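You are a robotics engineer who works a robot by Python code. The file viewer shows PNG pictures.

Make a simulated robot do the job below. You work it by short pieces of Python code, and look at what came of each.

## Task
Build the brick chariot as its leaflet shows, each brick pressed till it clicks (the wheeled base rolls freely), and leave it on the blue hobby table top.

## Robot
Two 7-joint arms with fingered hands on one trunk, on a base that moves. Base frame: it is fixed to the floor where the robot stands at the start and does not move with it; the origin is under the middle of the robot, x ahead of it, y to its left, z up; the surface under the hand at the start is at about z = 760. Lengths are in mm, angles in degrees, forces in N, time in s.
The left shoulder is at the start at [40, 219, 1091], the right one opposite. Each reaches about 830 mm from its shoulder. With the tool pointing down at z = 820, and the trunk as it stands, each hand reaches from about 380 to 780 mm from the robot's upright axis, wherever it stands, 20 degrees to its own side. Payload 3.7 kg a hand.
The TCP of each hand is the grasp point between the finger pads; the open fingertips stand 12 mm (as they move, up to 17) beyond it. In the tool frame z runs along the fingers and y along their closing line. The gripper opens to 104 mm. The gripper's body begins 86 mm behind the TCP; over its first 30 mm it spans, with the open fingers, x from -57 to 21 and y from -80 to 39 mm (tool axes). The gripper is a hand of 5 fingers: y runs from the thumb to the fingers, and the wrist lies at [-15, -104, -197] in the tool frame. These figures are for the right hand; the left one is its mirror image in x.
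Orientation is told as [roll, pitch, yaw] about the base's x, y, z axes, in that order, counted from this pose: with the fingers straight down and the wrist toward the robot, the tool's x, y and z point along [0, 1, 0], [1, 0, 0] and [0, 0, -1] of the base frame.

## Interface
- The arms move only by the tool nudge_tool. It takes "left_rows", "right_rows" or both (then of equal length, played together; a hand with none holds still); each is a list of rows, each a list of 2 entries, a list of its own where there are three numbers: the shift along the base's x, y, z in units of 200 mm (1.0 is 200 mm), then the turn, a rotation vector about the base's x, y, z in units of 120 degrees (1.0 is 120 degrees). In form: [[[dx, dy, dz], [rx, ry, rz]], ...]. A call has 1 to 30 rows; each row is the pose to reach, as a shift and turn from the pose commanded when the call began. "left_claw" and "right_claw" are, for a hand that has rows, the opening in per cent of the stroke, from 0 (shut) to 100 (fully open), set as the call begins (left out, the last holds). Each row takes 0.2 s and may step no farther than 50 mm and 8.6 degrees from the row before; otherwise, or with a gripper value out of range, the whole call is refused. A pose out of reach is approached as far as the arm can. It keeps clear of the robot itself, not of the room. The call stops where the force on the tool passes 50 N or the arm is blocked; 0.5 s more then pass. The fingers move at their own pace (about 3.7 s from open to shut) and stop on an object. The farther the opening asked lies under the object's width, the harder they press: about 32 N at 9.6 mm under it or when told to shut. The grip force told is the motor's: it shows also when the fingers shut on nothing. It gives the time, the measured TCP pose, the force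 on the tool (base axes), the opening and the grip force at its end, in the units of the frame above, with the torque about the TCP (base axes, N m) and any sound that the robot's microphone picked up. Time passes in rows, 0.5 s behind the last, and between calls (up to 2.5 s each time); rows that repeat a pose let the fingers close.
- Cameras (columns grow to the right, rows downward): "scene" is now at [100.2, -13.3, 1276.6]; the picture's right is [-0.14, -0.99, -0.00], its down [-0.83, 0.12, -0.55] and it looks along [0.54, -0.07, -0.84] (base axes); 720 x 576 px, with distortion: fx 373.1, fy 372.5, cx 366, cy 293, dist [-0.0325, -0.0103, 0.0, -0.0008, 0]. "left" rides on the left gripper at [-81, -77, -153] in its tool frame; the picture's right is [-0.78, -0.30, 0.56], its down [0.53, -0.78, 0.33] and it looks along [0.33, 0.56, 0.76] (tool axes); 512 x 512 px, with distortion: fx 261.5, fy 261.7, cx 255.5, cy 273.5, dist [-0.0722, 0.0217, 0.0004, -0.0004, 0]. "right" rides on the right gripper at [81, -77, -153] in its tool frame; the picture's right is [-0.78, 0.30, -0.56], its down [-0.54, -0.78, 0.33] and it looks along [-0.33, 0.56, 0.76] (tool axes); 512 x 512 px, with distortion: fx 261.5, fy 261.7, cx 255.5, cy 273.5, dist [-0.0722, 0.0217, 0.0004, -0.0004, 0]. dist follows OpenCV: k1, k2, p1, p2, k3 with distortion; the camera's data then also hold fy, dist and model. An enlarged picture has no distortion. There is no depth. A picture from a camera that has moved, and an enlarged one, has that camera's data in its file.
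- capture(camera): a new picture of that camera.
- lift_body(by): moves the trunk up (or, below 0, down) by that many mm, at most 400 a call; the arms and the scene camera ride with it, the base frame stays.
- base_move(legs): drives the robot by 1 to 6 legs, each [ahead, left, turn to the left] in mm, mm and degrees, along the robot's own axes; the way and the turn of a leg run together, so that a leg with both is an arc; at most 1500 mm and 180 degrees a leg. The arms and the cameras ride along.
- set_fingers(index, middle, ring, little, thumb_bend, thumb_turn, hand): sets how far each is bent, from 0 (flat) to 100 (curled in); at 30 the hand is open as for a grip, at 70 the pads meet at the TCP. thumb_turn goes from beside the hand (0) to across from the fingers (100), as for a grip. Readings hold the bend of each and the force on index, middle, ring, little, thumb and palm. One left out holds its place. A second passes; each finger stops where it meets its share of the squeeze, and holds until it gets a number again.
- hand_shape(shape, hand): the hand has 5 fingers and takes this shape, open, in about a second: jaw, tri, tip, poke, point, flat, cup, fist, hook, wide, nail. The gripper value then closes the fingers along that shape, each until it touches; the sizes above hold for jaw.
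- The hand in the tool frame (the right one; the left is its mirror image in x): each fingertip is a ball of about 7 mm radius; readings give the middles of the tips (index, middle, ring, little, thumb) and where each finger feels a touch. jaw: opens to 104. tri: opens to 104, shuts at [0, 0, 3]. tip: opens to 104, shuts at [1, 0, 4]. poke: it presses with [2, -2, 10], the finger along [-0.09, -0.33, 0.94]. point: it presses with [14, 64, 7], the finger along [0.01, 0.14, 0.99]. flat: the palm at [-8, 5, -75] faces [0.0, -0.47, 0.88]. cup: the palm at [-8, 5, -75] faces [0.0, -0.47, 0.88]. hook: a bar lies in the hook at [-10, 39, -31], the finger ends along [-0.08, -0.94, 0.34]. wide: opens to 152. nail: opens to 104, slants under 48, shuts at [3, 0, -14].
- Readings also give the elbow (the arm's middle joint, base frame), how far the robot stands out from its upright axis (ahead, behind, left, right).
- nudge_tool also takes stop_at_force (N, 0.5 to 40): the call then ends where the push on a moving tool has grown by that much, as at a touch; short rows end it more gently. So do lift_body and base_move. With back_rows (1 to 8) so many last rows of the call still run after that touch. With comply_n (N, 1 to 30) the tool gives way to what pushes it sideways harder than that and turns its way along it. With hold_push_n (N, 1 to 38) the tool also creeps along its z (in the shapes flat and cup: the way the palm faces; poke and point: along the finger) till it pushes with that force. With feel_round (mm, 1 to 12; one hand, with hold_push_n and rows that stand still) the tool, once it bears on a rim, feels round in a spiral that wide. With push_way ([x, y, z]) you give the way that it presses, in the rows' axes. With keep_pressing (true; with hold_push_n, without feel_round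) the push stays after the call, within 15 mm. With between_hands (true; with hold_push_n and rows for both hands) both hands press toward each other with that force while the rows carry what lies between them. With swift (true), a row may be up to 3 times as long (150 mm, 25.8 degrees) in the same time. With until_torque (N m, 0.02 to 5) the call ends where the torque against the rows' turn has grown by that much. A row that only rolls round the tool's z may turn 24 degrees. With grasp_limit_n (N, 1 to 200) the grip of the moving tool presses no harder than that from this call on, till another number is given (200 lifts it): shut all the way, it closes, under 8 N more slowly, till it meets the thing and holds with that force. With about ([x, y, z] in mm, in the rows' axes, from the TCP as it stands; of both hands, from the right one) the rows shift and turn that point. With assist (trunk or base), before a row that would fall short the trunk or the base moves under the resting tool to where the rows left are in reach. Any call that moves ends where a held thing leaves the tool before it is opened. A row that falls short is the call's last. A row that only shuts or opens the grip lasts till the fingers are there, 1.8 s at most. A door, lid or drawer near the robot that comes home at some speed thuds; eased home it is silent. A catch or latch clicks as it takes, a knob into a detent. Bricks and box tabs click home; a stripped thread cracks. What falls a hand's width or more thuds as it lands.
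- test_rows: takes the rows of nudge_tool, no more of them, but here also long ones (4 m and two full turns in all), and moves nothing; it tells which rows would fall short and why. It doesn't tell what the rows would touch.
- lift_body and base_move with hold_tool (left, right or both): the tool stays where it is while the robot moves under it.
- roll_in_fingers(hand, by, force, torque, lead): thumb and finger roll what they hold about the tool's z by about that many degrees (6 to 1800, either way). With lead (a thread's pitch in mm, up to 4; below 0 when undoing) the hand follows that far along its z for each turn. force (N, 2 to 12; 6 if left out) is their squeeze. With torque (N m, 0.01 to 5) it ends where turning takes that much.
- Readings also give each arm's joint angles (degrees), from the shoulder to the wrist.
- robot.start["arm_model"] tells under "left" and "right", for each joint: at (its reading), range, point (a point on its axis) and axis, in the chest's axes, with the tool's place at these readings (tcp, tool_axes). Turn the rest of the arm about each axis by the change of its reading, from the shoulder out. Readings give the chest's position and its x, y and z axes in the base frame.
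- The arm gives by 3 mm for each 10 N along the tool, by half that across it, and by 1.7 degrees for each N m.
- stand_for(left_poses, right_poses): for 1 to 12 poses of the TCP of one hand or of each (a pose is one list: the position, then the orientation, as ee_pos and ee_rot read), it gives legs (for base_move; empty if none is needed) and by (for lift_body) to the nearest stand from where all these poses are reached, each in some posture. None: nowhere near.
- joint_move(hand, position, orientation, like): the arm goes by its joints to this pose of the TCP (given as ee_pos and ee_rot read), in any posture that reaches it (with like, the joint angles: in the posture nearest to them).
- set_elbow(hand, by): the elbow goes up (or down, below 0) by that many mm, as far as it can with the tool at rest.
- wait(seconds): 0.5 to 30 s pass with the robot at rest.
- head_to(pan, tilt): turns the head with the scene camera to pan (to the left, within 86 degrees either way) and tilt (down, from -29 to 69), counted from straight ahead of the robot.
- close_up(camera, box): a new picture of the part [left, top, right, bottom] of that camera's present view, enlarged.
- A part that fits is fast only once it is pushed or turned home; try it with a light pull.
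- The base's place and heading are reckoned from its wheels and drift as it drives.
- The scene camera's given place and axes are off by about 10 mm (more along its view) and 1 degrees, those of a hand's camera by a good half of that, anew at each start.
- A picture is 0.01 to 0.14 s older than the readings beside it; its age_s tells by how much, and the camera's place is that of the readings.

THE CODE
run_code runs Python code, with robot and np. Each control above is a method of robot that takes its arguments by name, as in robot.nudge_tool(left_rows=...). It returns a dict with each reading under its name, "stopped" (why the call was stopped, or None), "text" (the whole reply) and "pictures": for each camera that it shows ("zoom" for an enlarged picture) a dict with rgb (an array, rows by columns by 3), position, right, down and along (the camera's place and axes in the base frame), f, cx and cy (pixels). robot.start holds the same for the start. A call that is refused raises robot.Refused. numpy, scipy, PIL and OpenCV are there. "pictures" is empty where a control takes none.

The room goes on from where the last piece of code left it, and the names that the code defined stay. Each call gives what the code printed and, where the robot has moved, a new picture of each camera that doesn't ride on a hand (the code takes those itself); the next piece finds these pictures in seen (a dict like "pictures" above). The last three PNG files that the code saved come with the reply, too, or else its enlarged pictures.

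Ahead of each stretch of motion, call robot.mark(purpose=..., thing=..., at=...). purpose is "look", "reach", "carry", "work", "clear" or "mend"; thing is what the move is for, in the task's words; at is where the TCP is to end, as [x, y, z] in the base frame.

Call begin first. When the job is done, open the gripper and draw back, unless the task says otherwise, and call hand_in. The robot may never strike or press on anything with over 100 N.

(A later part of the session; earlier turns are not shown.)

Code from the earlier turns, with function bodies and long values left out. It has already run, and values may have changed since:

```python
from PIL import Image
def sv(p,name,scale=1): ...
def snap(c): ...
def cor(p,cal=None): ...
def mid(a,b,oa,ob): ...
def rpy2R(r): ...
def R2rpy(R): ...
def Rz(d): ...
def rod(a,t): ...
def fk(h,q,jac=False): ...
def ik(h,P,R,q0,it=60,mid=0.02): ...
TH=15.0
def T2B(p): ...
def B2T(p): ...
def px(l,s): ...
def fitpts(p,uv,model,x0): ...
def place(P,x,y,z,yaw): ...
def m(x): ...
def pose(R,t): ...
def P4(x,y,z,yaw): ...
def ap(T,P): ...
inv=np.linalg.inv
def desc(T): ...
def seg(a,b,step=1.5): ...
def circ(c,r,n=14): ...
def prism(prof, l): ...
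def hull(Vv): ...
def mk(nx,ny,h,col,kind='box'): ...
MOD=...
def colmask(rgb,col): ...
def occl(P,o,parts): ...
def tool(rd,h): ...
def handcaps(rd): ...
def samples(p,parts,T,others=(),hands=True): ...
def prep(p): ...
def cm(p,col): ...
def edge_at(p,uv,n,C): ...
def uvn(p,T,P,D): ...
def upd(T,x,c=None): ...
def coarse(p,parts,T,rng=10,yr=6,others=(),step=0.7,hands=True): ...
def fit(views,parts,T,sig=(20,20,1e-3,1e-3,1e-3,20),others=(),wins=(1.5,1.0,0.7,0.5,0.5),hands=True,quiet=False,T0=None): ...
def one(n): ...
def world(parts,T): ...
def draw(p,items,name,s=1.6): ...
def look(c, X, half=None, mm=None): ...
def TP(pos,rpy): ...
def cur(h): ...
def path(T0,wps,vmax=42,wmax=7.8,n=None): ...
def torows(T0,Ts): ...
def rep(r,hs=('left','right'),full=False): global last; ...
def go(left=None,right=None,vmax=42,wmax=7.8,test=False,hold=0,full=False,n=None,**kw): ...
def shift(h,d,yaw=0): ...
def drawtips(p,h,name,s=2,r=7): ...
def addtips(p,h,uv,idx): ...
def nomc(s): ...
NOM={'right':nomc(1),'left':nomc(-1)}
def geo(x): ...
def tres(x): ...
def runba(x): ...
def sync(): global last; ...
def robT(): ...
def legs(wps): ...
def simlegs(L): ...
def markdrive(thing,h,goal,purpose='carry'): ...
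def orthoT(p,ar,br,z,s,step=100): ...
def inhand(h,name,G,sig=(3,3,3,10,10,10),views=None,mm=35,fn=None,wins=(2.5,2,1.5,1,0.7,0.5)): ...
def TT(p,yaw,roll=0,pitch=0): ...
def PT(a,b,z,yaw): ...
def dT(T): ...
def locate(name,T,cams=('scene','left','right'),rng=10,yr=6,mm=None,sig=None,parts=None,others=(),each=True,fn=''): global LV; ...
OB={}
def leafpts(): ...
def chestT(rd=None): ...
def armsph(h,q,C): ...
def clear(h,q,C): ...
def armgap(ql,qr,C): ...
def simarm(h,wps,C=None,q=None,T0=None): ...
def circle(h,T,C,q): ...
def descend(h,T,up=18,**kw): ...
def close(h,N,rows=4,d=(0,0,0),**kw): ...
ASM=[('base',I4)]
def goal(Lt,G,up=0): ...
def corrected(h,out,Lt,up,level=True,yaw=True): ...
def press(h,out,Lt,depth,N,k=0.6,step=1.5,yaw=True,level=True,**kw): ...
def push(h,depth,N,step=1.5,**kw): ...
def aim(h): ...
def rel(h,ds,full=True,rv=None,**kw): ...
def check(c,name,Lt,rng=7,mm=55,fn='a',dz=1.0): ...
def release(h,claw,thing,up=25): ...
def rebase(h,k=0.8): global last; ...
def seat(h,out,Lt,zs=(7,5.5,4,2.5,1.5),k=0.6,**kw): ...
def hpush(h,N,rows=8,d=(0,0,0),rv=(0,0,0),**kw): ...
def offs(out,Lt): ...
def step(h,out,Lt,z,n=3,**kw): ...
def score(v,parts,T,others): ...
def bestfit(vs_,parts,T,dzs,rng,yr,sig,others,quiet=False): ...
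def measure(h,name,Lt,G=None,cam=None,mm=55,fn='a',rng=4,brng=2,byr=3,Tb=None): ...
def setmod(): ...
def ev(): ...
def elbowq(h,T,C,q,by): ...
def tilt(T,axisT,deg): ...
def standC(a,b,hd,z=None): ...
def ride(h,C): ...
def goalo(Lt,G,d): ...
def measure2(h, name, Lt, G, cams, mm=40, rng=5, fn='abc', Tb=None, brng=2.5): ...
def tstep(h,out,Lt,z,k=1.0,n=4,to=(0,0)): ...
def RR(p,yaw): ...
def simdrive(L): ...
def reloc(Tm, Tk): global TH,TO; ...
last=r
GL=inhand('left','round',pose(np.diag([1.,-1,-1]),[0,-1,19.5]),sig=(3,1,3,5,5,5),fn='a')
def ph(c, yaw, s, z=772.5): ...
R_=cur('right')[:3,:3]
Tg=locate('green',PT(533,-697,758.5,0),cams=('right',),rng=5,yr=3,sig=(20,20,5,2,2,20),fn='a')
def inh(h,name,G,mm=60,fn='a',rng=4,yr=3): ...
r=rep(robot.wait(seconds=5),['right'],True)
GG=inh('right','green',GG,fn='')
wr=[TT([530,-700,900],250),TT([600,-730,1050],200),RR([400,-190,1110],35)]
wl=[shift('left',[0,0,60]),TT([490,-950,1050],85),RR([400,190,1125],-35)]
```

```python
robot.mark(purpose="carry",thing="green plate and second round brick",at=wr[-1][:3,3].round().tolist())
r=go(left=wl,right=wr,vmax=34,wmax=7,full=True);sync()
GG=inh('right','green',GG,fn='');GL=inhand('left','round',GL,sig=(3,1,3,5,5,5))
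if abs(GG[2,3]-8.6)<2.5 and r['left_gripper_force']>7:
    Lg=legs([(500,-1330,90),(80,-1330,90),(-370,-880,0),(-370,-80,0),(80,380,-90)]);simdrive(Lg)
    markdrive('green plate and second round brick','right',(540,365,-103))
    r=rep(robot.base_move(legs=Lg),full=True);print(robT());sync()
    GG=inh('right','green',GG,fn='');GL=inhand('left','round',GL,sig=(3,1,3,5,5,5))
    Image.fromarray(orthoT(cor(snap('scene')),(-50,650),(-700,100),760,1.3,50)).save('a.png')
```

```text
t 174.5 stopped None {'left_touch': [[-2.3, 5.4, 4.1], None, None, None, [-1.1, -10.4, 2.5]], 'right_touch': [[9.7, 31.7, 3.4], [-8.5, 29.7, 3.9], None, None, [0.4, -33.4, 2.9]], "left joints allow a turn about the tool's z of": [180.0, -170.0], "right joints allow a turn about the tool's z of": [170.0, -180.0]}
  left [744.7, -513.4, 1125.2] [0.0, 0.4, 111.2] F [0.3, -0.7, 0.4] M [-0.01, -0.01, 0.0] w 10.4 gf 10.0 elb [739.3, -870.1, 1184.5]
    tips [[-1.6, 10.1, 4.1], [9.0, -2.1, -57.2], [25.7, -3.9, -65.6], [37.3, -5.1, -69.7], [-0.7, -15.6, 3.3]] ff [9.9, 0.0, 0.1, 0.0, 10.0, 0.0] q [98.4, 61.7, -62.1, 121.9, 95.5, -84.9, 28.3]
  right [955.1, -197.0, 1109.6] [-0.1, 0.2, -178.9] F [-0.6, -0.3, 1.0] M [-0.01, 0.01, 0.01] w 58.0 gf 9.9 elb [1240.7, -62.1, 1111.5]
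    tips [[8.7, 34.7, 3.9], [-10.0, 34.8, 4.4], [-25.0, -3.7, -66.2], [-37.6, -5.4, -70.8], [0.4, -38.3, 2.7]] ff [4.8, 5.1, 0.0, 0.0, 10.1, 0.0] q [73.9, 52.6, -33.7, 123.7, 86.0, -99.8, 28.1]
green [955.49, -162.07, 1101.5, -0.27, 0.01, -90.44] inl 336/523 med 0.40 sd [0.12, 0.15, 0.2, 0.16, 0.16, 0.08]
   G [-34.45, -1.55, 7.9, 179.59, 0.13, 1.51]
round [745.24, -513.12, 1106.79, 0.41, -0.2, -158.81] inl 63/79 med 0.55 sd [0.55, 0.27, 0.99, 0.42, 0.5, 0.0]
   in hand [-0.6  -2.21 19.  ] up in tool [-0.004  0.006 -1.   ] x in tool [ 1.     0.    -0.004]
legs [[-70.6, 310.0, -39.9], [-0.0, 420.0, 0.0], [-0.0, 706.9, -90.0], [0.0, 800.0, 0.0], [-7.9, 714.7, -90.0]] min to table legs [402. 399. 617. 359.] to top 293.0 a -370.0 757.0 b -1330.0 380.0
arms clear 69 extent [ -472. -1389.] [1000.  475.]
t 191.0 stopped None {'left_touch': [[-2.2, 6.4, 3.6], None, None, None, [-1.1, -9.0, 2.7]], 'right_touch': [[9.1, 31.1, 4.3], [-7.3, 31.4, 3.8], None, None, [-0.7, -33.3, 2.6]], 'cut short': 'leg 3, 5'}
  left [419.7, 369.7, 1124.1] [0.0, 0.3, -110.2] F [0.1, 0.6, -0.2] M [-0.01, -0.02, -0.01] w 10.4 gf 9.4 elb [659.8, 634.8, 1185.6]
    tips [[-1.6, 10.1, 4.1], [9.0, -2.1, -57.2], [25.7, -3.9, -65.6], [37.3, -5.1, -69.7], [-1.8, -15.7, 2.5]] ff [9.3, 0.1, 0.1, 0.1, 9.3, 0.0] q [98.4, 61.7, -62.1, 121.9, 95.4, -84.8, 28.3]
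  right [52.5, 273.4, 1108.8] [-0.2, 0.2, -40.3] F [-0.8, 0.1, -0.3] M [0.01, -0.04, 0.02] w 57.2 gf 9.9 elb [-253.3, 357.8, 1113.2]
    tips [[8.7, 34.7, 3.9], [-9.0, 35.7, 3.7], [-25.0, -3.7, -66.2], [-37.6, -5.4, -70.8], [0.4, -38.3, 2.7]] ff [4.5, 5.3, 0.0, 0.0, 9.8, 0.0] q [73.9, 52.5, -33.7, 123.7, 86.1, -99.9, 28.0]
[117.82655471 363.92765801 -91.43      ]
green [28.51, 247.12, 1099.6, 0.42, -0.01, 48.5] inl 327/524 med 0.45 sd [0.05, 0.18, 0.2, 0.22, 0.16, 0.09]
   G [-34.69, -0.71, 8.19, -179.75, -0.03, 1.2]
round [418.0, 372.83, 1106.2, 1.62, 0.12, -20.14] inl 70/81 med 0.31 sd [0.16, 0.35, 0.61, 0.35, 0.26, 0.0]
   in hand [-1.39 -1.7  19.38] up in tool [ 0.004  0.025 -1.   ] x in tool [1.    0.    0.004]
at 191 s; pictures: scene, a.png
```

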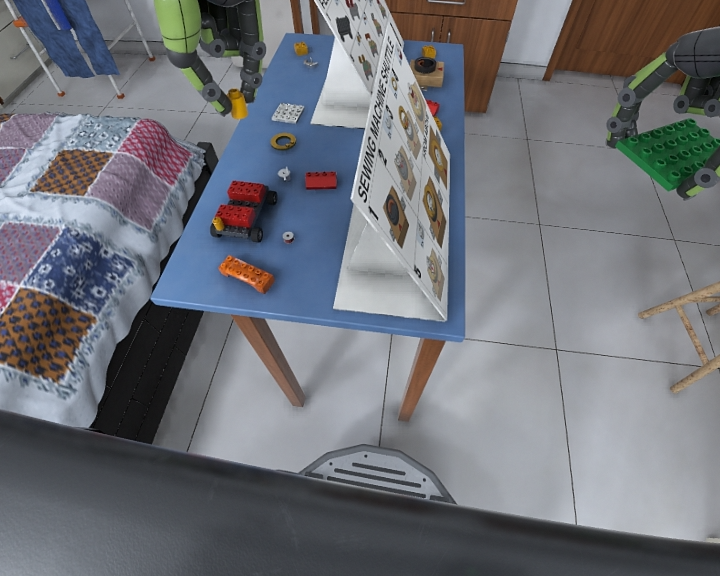

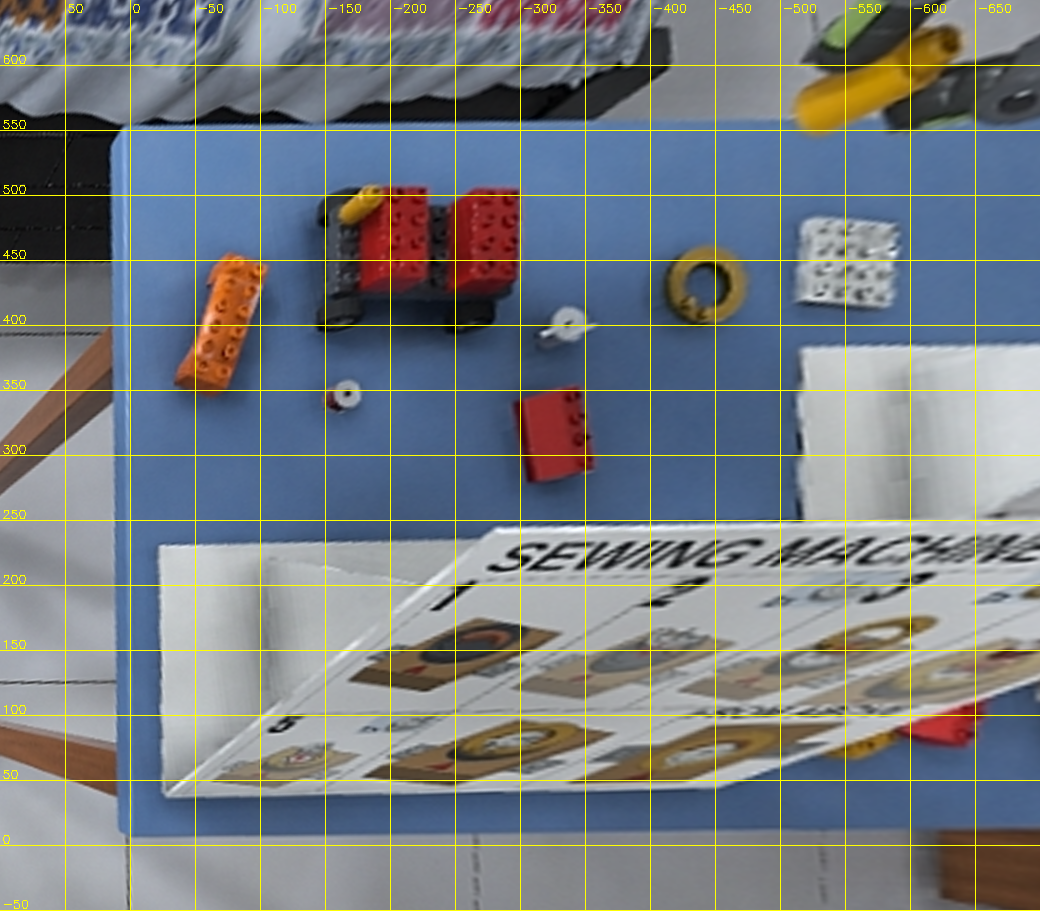

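```python
import inspect
print(last['text'])
print({k:dT(v) for k,v in OB.items()})
```

```text
time: 191.0
left_ee_pos: [419.7, 369.7, 1124.1]
left_ee_rot: [0.0, 0.3, -110.2]
left_force: [0.1, 0.6, -0.2]
left_moment: [-0.01, -0.02, -0.01]
left_grip_width: 10.4
left_gripper_force: 9.4
left_shape: tip
left_bend: [67.0, 100.0, 100.0, 100.0, 64.0, 100.0]
left_finger forces: [9.3, 0.1, 0.1, 0.1, 9.3, 0.0]
left_fingertips: [[-1.6, 10.1, 4.1], [9.0, -2.1, -57.2], [25.7, -3.9, -65.6], [37.3, -5.1, -69.7], [-1.8, -15.7, 2.5]]
left_touch: [[-2.2, 6.4, 3.6], -, -, -, [-1.1, -9.0, 2.7]]
left_joint angles: [98.4, 61.7, -62.1, 121.9, 95.4, -84.8, 28.3]
left_elbow: [659.8, 634.8, 1185.6]
right_ee_pos: [52.5, 273.4, 1108.8]
right_ee_rot: [-0.2, 0.2, -40.3]
right_force: [-0.8, 0.1, -0.3]
right_moment: [0.01, -0.04, 0.02]
right_grip_width: 57.2
right_gripper_force: 9.9
right_shape: tri
right_bend: [48.0, 48.0, 100.0, 100.0, 49.0, 100.0]
right_finger forces: [4.5, 5.3, 0.0, 0.0, 9.8, 0.0]
right_fingertips: [[8.7, 34.7, 3.9], [-9.0, 35.7, 3.7], [-25.0, -3.7, -66.2], [-37.6, -5.4, -70.8], [0.4, -38.3, 2.7]]
right_touch: [[9.1, 31.1, 4.3], [-7.3, 31.4, 3.8], -, -, [-0.7, -33.3, 2.6]]
right_joint angles: [73.9, 52.5, -33.7, 123.7, 86.1, -99.9, 28.0]
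right_elbow: [-253.3, 357.8, 1113.2]
trunk travel left (down, up): [-388.0, 84.0]
robot x, y, heading: [135.7, 705.9, -75.2]
stands out: [464.0, 352.0, 562.0, 543.0]
chest position: [135.6, 705.3, 1151.2]
chest axes: [[0.255, -0.9669, -0.0016], [0.9669, 0.255, 0.0006], [-0.0001, -0.0017, 1.0]]
head pan, tilt: [10.0, 57.9]
cut short: leg 3, 5
{'red1': [316.52, -226.49, 760.0, -0.0, -0.0, -33.37], 'red2': [478.31, -319.24, 760.0, -0.0, 0.0, 22.2], 'slope2': [306.38, -310.04, 760.0, -0.0, -0.0, 9.95], 'arch': [389.94, -59.26, 760.0, -0.0, -0.0, -19.09], 'base': [434.69, -196.71, 780.8, 0.0, -0.0, -91.28], 'green': [533.05, -698.2, 760.0, -0.0, -0.0, -0.29], 'round2': [508.91, -914.29, 761.25, -0.0, -0.0, 0.0], 'yellow3': [471.88, -845.82, 760.0, -0.0, -0.0, -61.04], 'white': [434.96, -544.97, 760.0, -0.0, -0.0, -5.75], 'yellow1': [80.45, -533.19, 760.0, -0.0, -0.0, -65.1], 'slope1': [102.29, -603.53, 760.0, -0.0, -0.0, -22.8], 'yellow2': [103.16, -874.73, 760.0, -0.0, -0.0, -69.4]}
at 191 s; pictures: none, as the robot has not moved
```

```python
p=snap('scene');sv(p,'c.png',1.5)
Ta=locate('arch',OB['arch'],cams=('scene',),rng=16,yr=4.5,mm=110,fn='a')
Tb=locate('base',OB['base'],cams=('scene',),rng=16,yr=4.5,mm=130,parts=ASM,fn='b')
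print(robT())
```

```text
arch [519.5, 373.85, 760.0, -0.0, -0.0, -2.51] inl 452/527 med 0.38 sd [0.05, 0.05, 0.0, 0.0, 0.0, 0.08]
   in T [393.52, -62.16, 760.0, -0.0, -0.0, -18.74]
round [602.15, 255.3, 780.8, 0.0, -0.0, -74.74] inl 1119/1202 med 0.31 sd [0.03, 0.04, 0.0, 0.0, 0.0, 0.05]
   in T [439.74, -199.08, 780.8, 0.0, -0.0, -90.97]
[117.82655471 363.92765801 -91.43      ]
at 191 s; pictures: c.png, a.png, b.png
```

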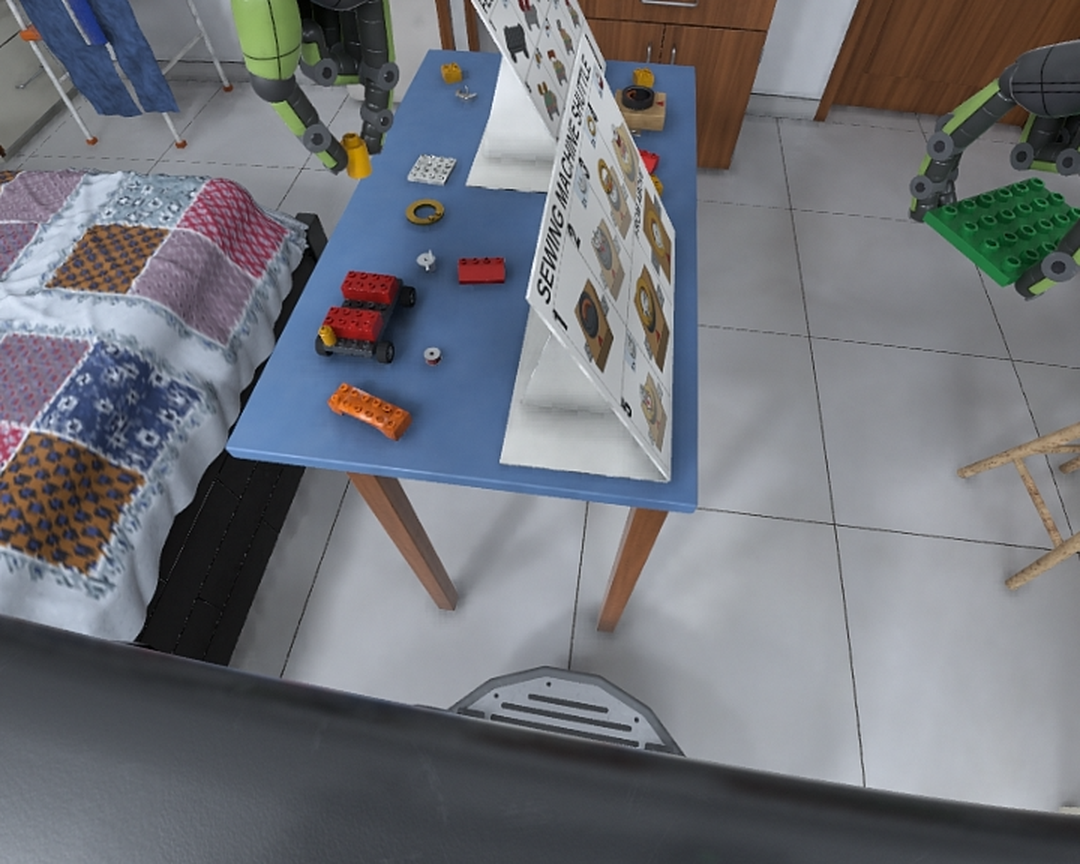

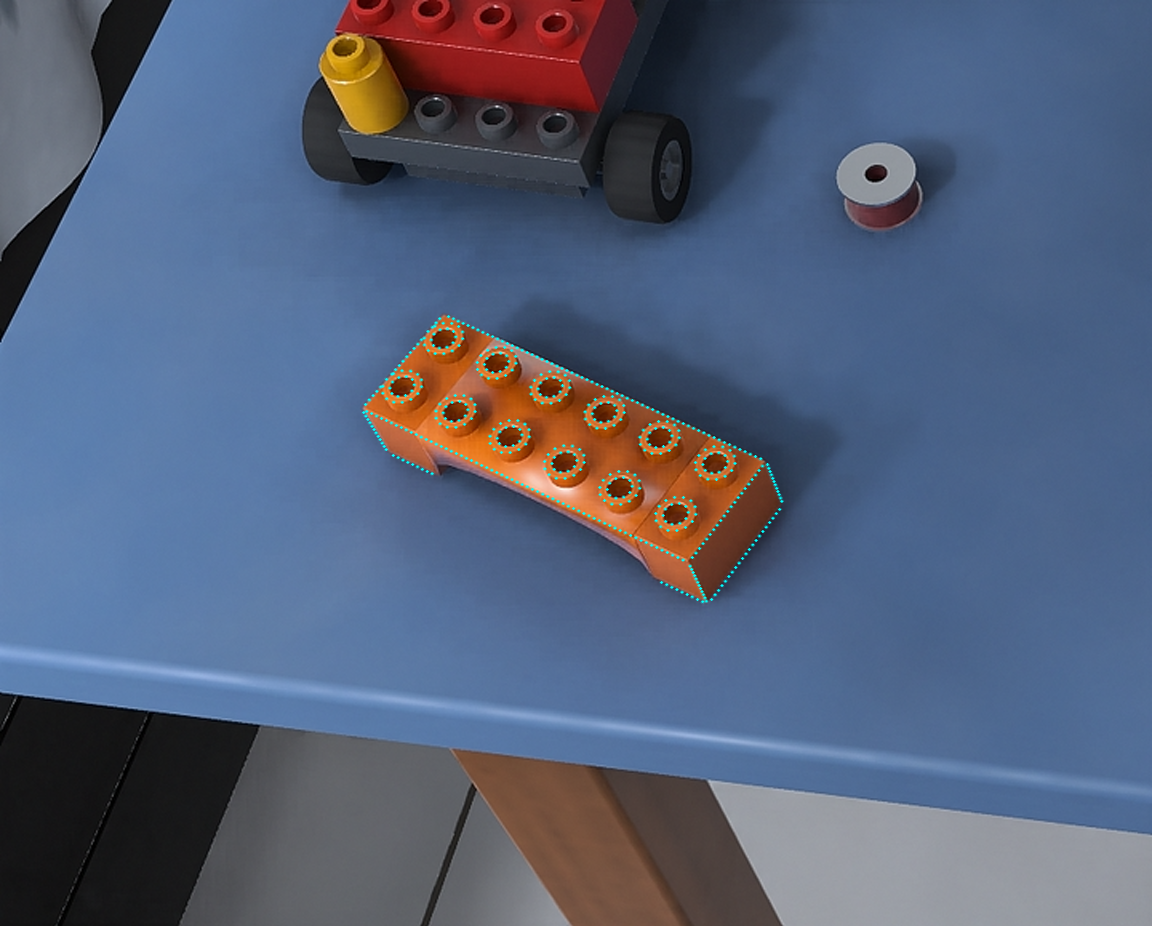

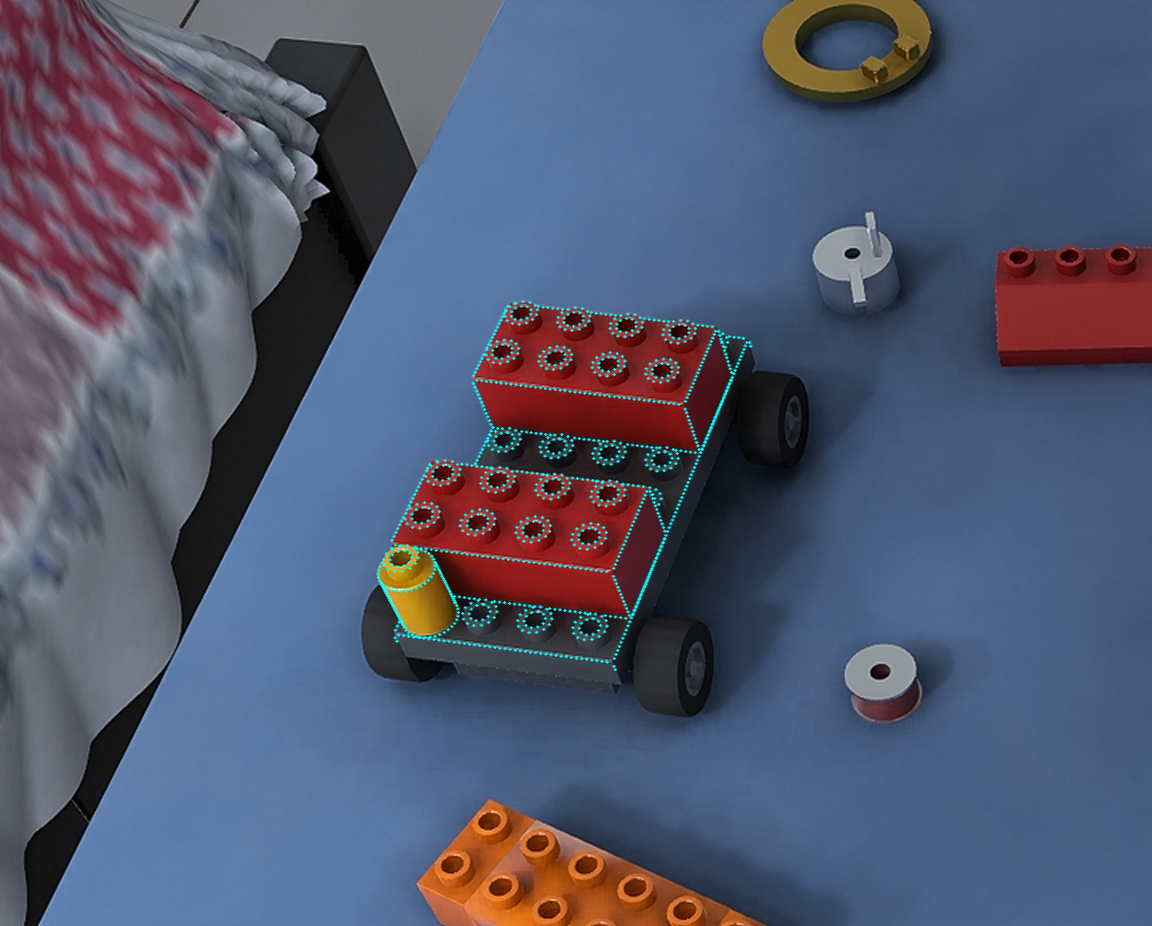

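```python
reloc(Tb,OB['base'])
L_r2=P4(-56,-24,10,0);L_g=P4(0,0,29.2,0)
print(desc(GL),desc(GG),MOD['green'].keys(),MOD['green']['l'])
def toolfor(Lt,G,yawT,up=0):
    # tool upright with given T-yaw such that part origin is at Lt
    R=TT([0,0,0],yawT)[:3,:3];p=(OB['base']@Lt)[:3,3]-R@G[:3,3]+[0,0,up];return pose(R,p)
for st in [(540,365,-103),(540,380,-100),(540,400,-97),(545,350,-108)]:
    C=standC(*st);print(st)
    Tl=toolfor(L_r2,GL,187);Tr=toolfor(L_g,GG,-1)
    up=lambda T,z:pose(T[:3,:3],T[:3,3]+[0,0,z])
    ql=simarm('left',[up(Tl,60),Tl],C,T0=ride('left',C))
    qr=simarm('right',[up(Tr,200),up(Tr,60),Tr],C,T0=ride('right',C))
    print(B2T(Tl[:3,3]).round(),B2T(Tr[:3,3]).round(),B2T(ride('left',C)[:3,3]).round(),B2T(ride('right',C)[:3,3]).round())
    simdrive(legs([st]))
```

```text
table frame [129.4 320.1   0. ] 16.54 robot [115.8 368.  -91.7]
[-1.39, -1.7, 19.38, -178.58, -0.21, 0.01] [-34.69, -0.71, 8.19, -179.75, -0.03, 1.2] dict_keys(['P', 'D', 'H', 'V', 'studs', 'col', 'kind', 'h', 'l', 'w']) 47.9
(540, 365, -103)
left err 0 clear 158 elbowT [ 779.  -16. 1036.] q [ 67.  21. -81.  77.  81. -50. -20.]
right err 0 clear 36 elbowT [ 238.  103. 1013.] q [ 62.   6. -56.  50.  84. -79. -70.]
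[ 410. -142.  810.] [ 436. -162.  818.] [ 634.  -63. 1126.] [ 264.   22. 1108.]
legs [[-51.5, 421.7, -11.3]] min to table legs [ 437. 1275.  424. 1268.] to top 365.0 a 126.0 540.0 b 365.0 377.0
arms clear 76 extent [-334.  -92.] [974. 377.]
(540, 380, -100)
left err 0 clear 158 elbowT [ 765.    8. 1036.] q [ 68.  15. -80.  69.  84. -52. -27.]
right err 0 clear 38 elbowT [ 242.  104. 1016.] q [ 62.   8. -54.  49.  84. -79. -71.]
[ 410. -142.  810.] [ 436. -162.  818.] [ 657.  -42. 1126.] [ 282.   23. 1108.]
legs [[-55.3, 421.1, -8.3]] min to table legs [ 437. 1275.  439. 1283.] to top 369.0 a 126.0 540.0 b 369.0 383.0
arms clear 75 extent [-334.  -72.] [990. 380.]
(540, 400, -97)
left err 0 clear 158 elbowT [ 744.   38. 1039.] q [ 68.   8. -78.  57.  88. -54. -36.]
right err 0 clear 46 elbowT [ 251.  107. 1023.] q [ 63.   9. -53.  44.  84. -79. -73.]
[ 410. -142.  810.] [ 436. -162.  818.] [ 679.  -16. 1126.] [ 301.   30. 1108.]
legs [[-64.2, 420.7, -5.3]] min to table legs [ 437. 1276.  457. 1301.] to top 369.0 a 126.0 540.0 b 369.0 400.0
arms clear 76 extent [-333.  -61.] [1004.  389.]
(545, 350, -108)
left err 0 clear 158 elbowT [ 791.  -48. 1038.] q [ 66.  29. -82.  86.  76. -49. -11.]
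right err 0 clear 41 elbowT [ 246.  105. 1016.] q [ 63.   2. -58.  48.  84. -79. -72.]
[ 410. -142.  810.] [ 436. -162.  818.] [ 602.  -85. 1126.] [ 240.   32. 1108.]
legs [[-56.0, 427.4, -16.3]] min to table legs [ 437. 1275.  409. 1253.] to top 350.0 a 127.0 545.0 b 350.0 376.0
arms clear 80 extent [-335. -113.] [951. 382.]
at 191 s; pictures: none, as the robot has not moved
```

```python
st=(540,390,-99)
L=legs([st]);simdrive(L)
markdrive('round brick and green plate','left',st)
r=rep(robot.base_move(legs=L));sync();print(robT())
p=snap('scene');sv(p,'c.png',1.5)
Tb=locate('base',OB['base'],cams=('scene',),rng=16,yr=4.5,mm=130,parts=ASM,fn='b')
```

```text
legs [[-61.6, 420.5, -7.3]] min to table legs [ 437. 1276.  448. 1293.] to top 369.0 a 126.0 540.0 b 369.0 390.0
arms clear 76 extent [-333.  -61.] [994. 386.]
t 193.9 stopped None {'left_touch': [[-2.0, 6.6, 4.0], None, None, None, [-2.1, -9.2, 3.3]], 'right_touch': [[9.0, 30.6, 3.9], [-8.4, 31.4, 3.7], None, None, [0.3, -32.9, 3.2]]}
  left [763.3, 474.6, 1124.8] [0.2, 0.3, -117.4] F [-0.3, -0.4, 0.6] M [0.01, -0.01, 0.01] w 10.4 gf 10.2 elb [1037.3, 708.6, 1184.1]
  right [386.5, 424.5, 1109.5] [0.0, 0.2, -47.5] F [-1.1, 0.2, -0.4] M [0.01, -0.01, 0.02] w 57.4 gf 10.3 elb [95.5, 547.2, 1112.2]
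[530.31736232 392.43894474 -98.94      ]
round [597.48, 253.77, 780.8, 0.0, -0.0, -74.8] inl 1018/1194 med 0.32 sd [0.03, 0.04, 0.0, 0.0, 0.0, 0.04]
   in T [429.77, -196.86, 780.8, 0.0, -0.0, -91.34]
at 194 s; pictures: scene, c.png, b.png
```

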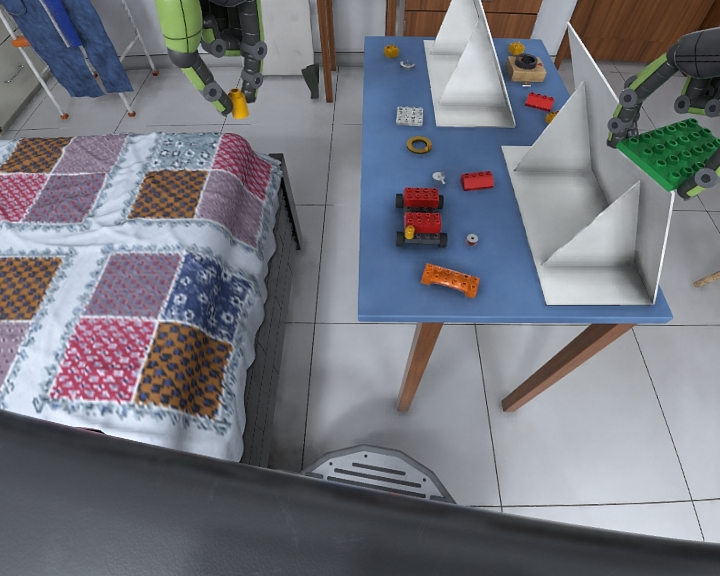

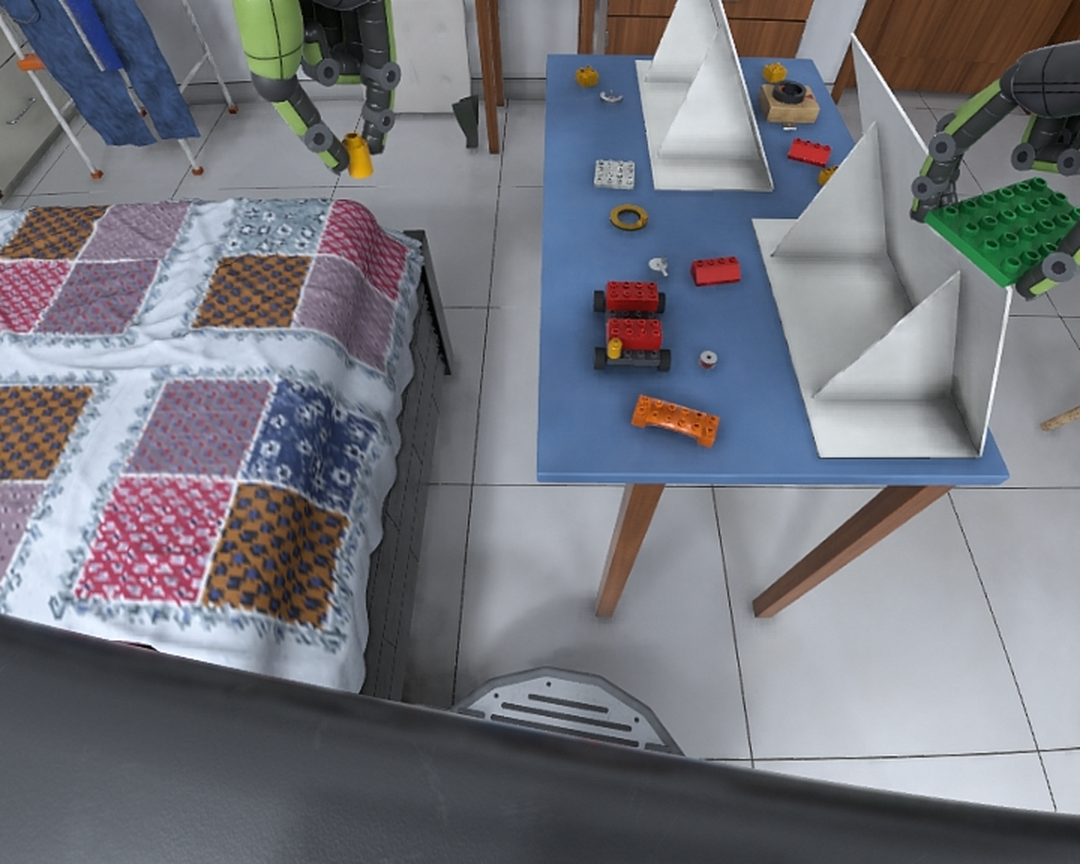

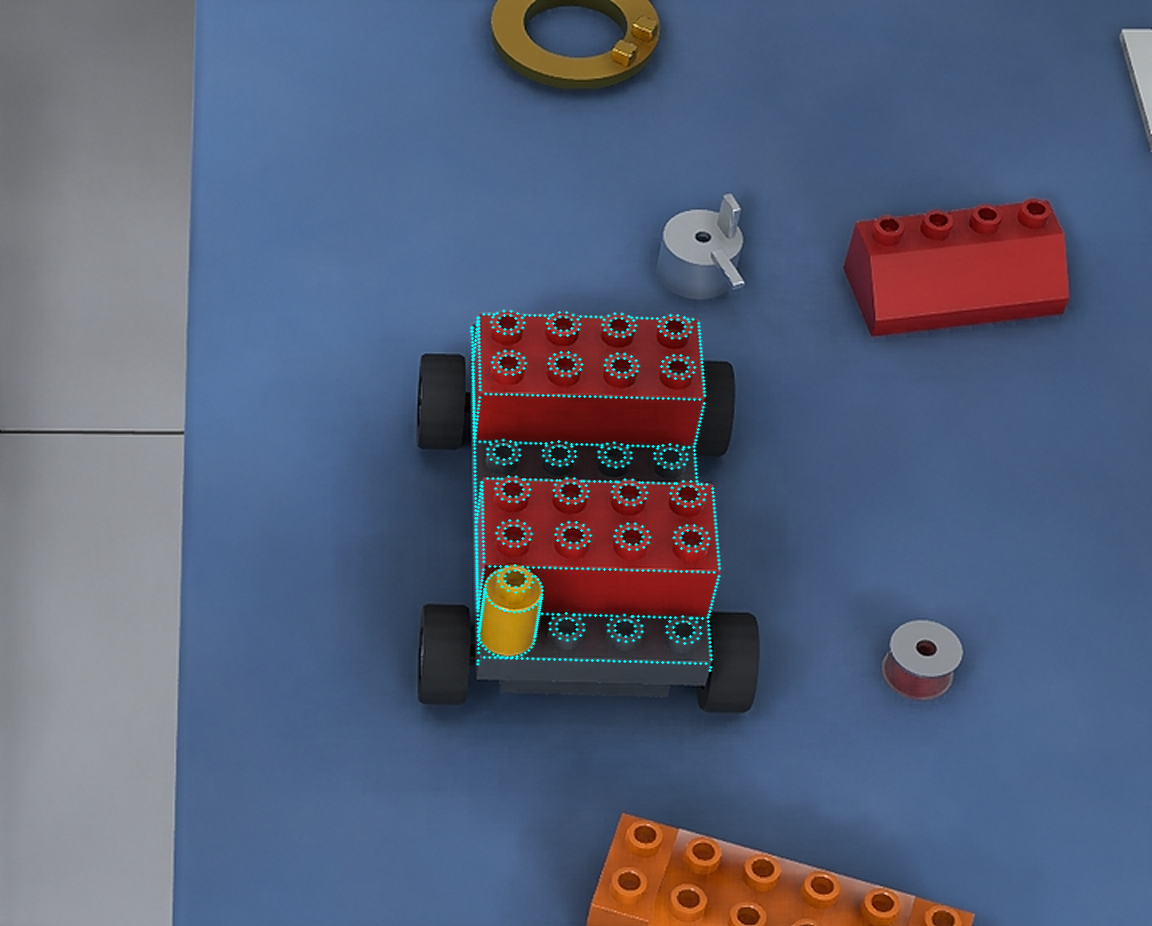

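```python
reloc(Tb,OB['base'])
GL2=inh('left','round',GL,mm=30,fn='a',rng=2,yr=0)
GG2=inh('right','green',GG,mm=75,fn='b',rng=2,yr=1.5)
up=lambda T,z:pose(T[:3,:3],T[:3,3]+[0,0,z])
def tool_at(Lt,G,yawT,d):
    L=Lt.copy();L[:3,3]+=d;return toolfor(L,G,yawT)
Tl=tool_at(L_r2,GL,186,(-4,0,13))
ql=simarm('left',[tool_at(L_r2,GL,186,(-10,5,70)),Tl])
for pr,yr in [((310,-10,960),-30),((300,-20,930),-30),((300,10,930),-25),((290,-30,950),-40)]:
    qr=simarm('right',[TT(pr,yr)]);print('gap',armgap(ql,qr,chestT()))
    T=TT(pr,yr)@NOM['right'];x=ap(inv(T),Tl[:3,3]);print('cam',B2T(T[:3,3]).round(),'uv',(x[:2]/x[2]*261+[255,273]).round(),'dist',np.linalg.norm(x).round())
p=snap('right');sv(p,'c.png',1.5)
```

```text
table frame [124.8 319.1   0. ] 16.48 robot [534.6 392.7 -98.9]
round [762.53, 477.17, 1104.97, 1.67, -0.16, -27.34] inl 67/80 med 0.22 sd [0.11, 0.35, 0.59, 0.34, 0.29, 8.0]
   G [-1.07, -1.61, 19.7, -178.52, 0.07, 0.03]
green [360.3, 403.17, 1100.1, 0.31, 1.12, 40.81] inl 335/524 med 0.43 sd [0.07, 0.21, 0.23, 0.25, 0.17, 0.1]
   G [-34.78, -0.9, 8.02, -179.88, -1.18, 1.63]
left err 0 clear 160 elbowT [ 760.   19. 1041.] q [ 69.  15. -79.  68.  87. -54. -30.]
right err 0 clear 62 elbowT [  54.  241. 1029.] q [ 52.  49. -39. 113.  86. -82. -17.]
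gap 86.28734606115515
cam [ 284.   98. 1113.] uv [266. 270.] dist 394.0
right err 0 clear 35 elbowT [  54.  249. 1019.] q [ 49.  49. -40. 110.  84. -79. -22.]
gap 69.53715293514361
cam [ 274.   88. 1083.] uv [272. 255.] dist 370.0
right err 0 clear 43 elbowT [  45.  266. 1020.] q [ 46.  52. -38. 115.  88. -79. -25.]
gap 91.62368956995147
cam [ 265.  116. 1083.] uv [294. 267.] dist 391.0
right err 0 clear 40 elbowT [  50.  248. 1029.] q [ 51.  50. -40. 112.  80. -79. -11.]
gap 80.45796785911824
cam [ 284.   81. 1103.] uv [242. 241.] dist 377.0
at 194 s; pictures: a.png, b.png, c.png
```

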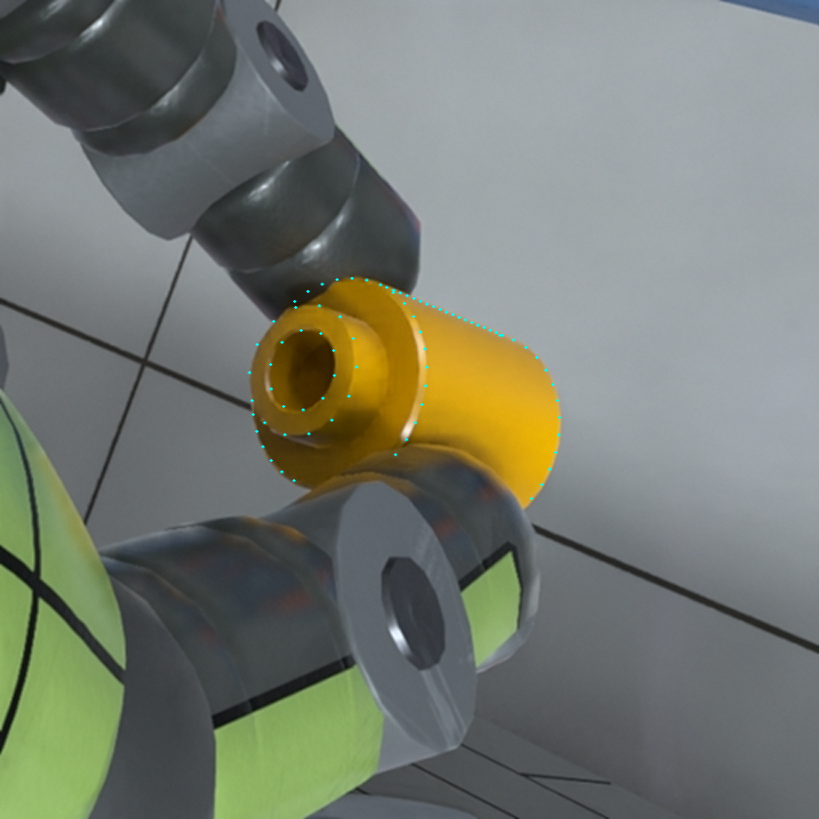

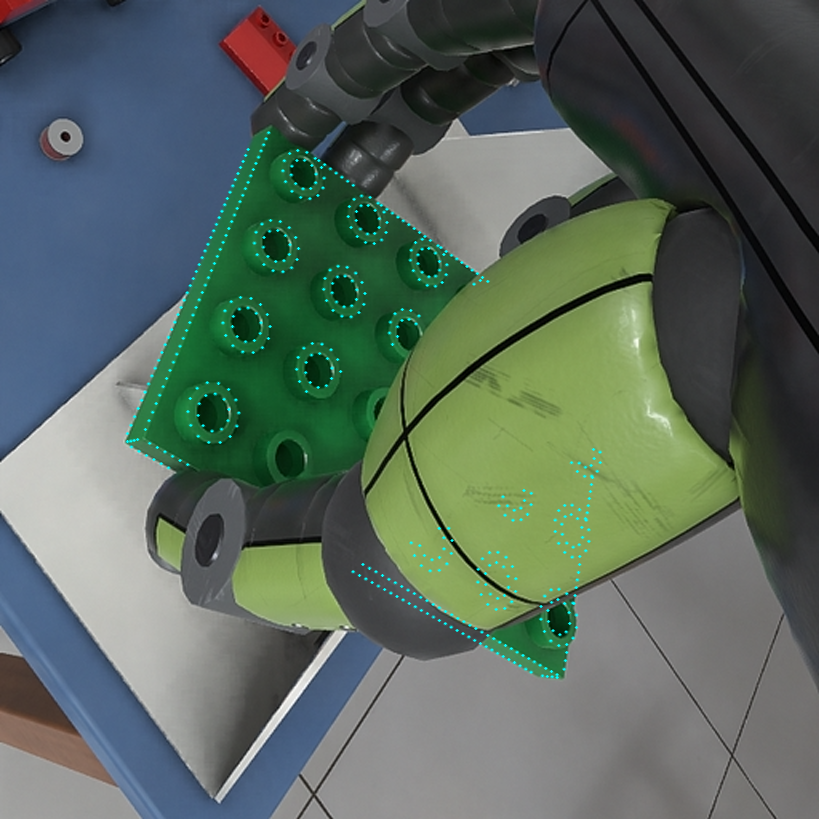

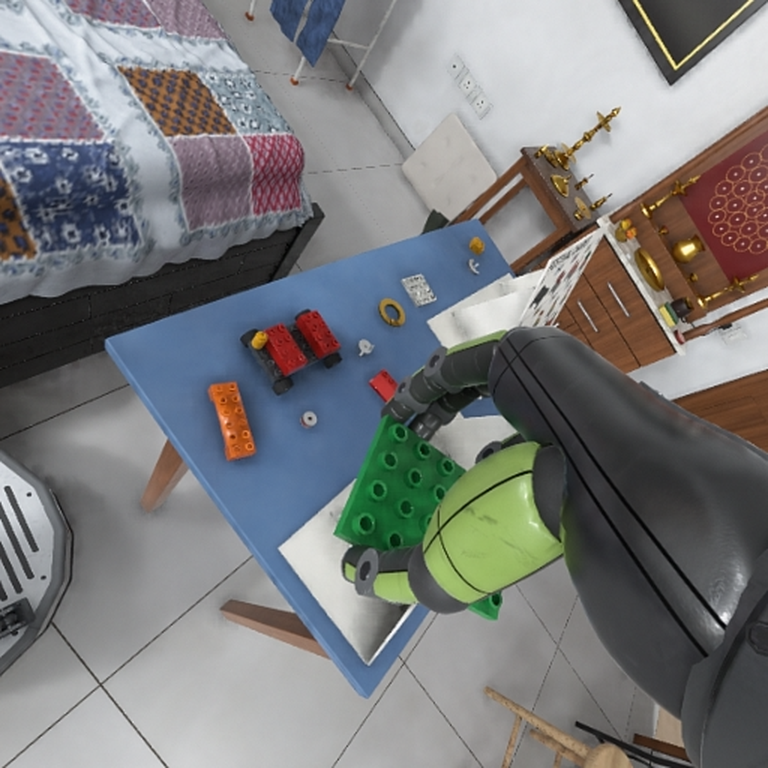

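```python
GL=GL2
Tl=tool_at(L_r2,GL,186,(-5,0,12))
robot.mark(purpose='carry',thing='second yellow round brick',at=tool_at(L_r2,GL,186,(0,0,0))[:3,3].round(1).tolist())
r=go(left=[tool_at(L_r2,GL,186,(-12,8,70)),Tl],hold=1);sync()
GL,out=measure2('left','round',L_r2,GL,('left','scene','right'))
```

```text
t 197.2 stopped None {'left_touch': [[-0.8, 5.9, 4.1], None, None, None, [0.0, -10.0, 3.6]], 'right_touch': [[8.3, 30.8, 3.2], [-8.1, 30.8, 4.6], None, None, [0.4, -32.3, 3.3]], "left joints allow a turn about the tool's z of": [40.0, -150.0]}
  left [559.7, 304.5, 822.3] [-0.1, 0.3, -157.5] F [0.8, 0.3, -0.4] M [0.0, 0.0, -0.01] w 8.8 gf 9.6 elb [852.7, 553.7, 1041.8]
  single [-6.26, 2.28, 14.52, -1.4, -0.8, 7.11]
round [560.2, 305.62, 803.32, -0.52, -0.85, -67.57] inl 195/239 med 0.42 sd [0.08, 0.12, 0.18, 0.32, 0.28, 0.0]
>> offset [-5.52, 1.76, 12.95, -0.84, -0.58, 7.1] base [434.8, -198.43, 780.75, 0.35, -0.23, -91.15]
   G [0.34, -1.35, 19.86, 179.29, 1.04, 0.01]
at 197 s; pictures: scene, a.png, b.png, c.png
```

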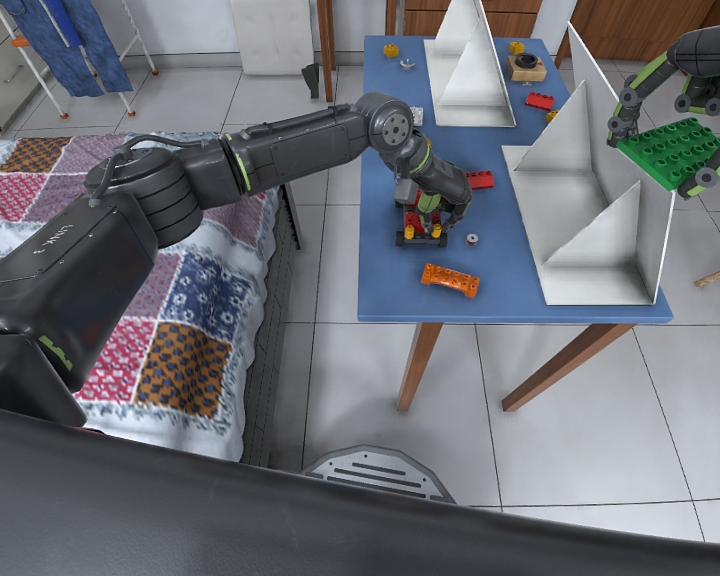

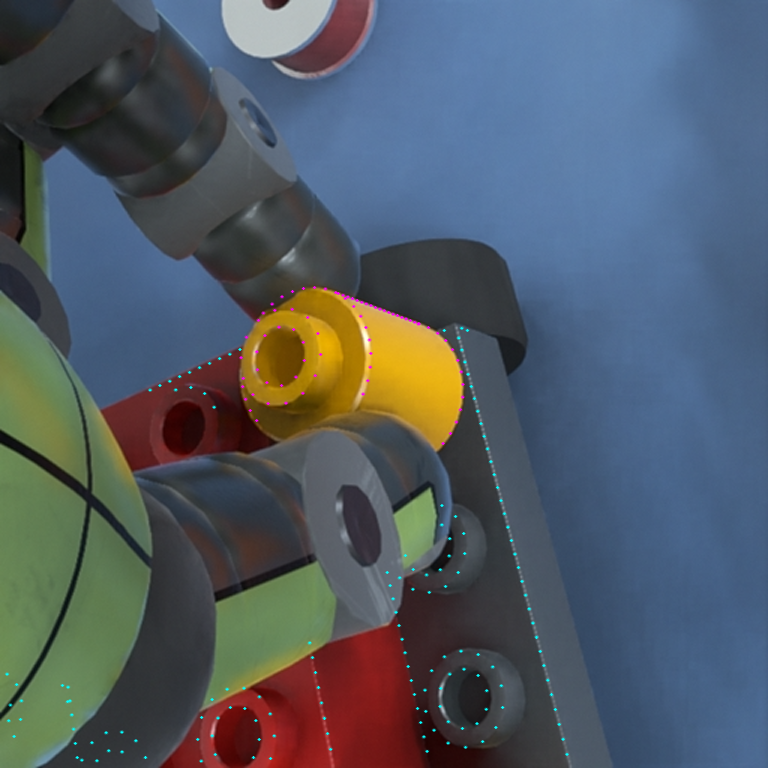

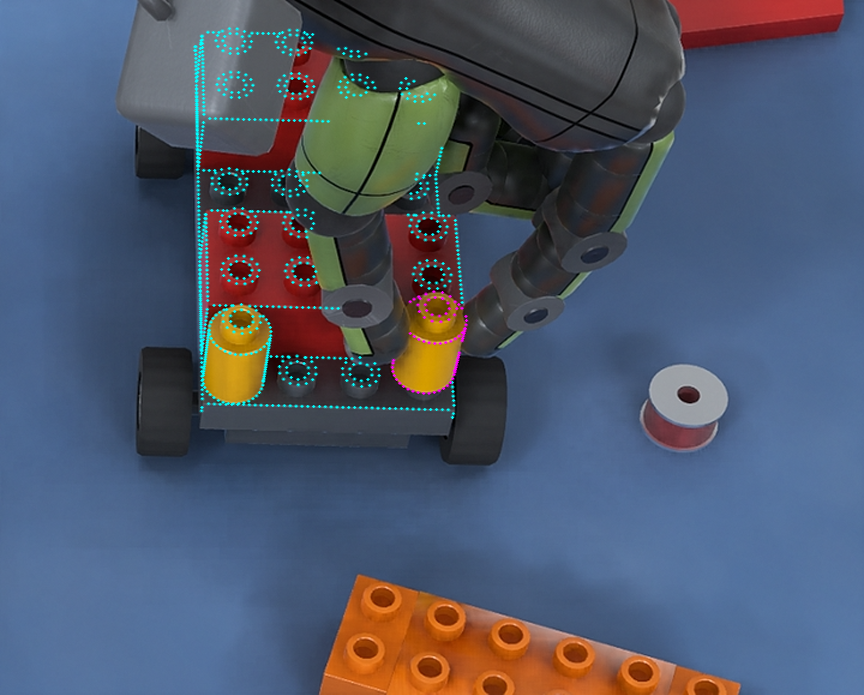

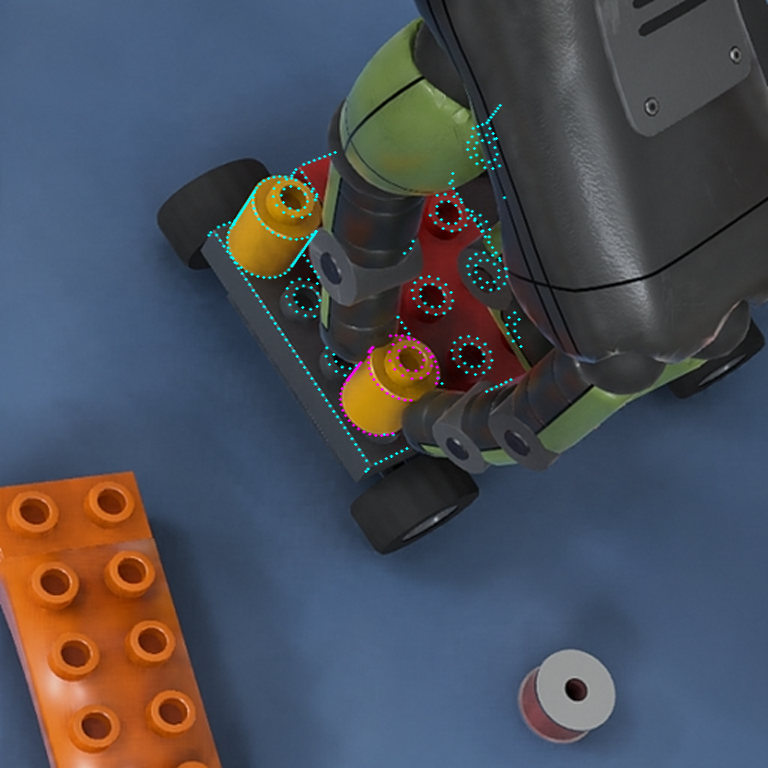

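```python
tstep('left',out,L_r2,5.9,to=(-0.6,0))
GL,out=measure2('left','round',L_r2,GL,('left','scene','right'))
```

```text
t 198.2 stopped None {'left_touch': [[-1.1, 6.2, 3.9], None, None, None, [-0.3, -9.6, 2.9]], 'right_touch': [[9.0, 31.7, 3.8], [-7.8, 31.4, 4.6], None, None, [-0.5, -33.5, 2.4]], "left joints allow a turn about the tool's z of": [40.0, -150.0]}
  left [559.3, 299.2, 815.3] [-0.2, 0.3, -157.5] F [0.8, 0.0, 1.3] M [0.04, 0.0, 0.0] w 8.8 gf 9.7 elb [849.2, 555.4, 1038.7]
  single [-0.7, 0.4, 7.39, -1.26, -0.82, 7.11]
round [559.72, 299.46, 795.92, -0.64, -0.67, -67.44] inl 206/238 med 0.47 sd [0.09, 0.13, 0.19, 0.36, 0.3, 0.0]
>> offset [0.08, -0.22, 5.68, -0.84, -0.42, 7.1] base [434.72, -198.57, 780.56, 0.24, -0.22, -91.02]
   G [0.41, -1.25, 20.04, 179.22, 0.86, 0.01]
at 198 s; pictures: scene, a.png, b.png, c.png
```

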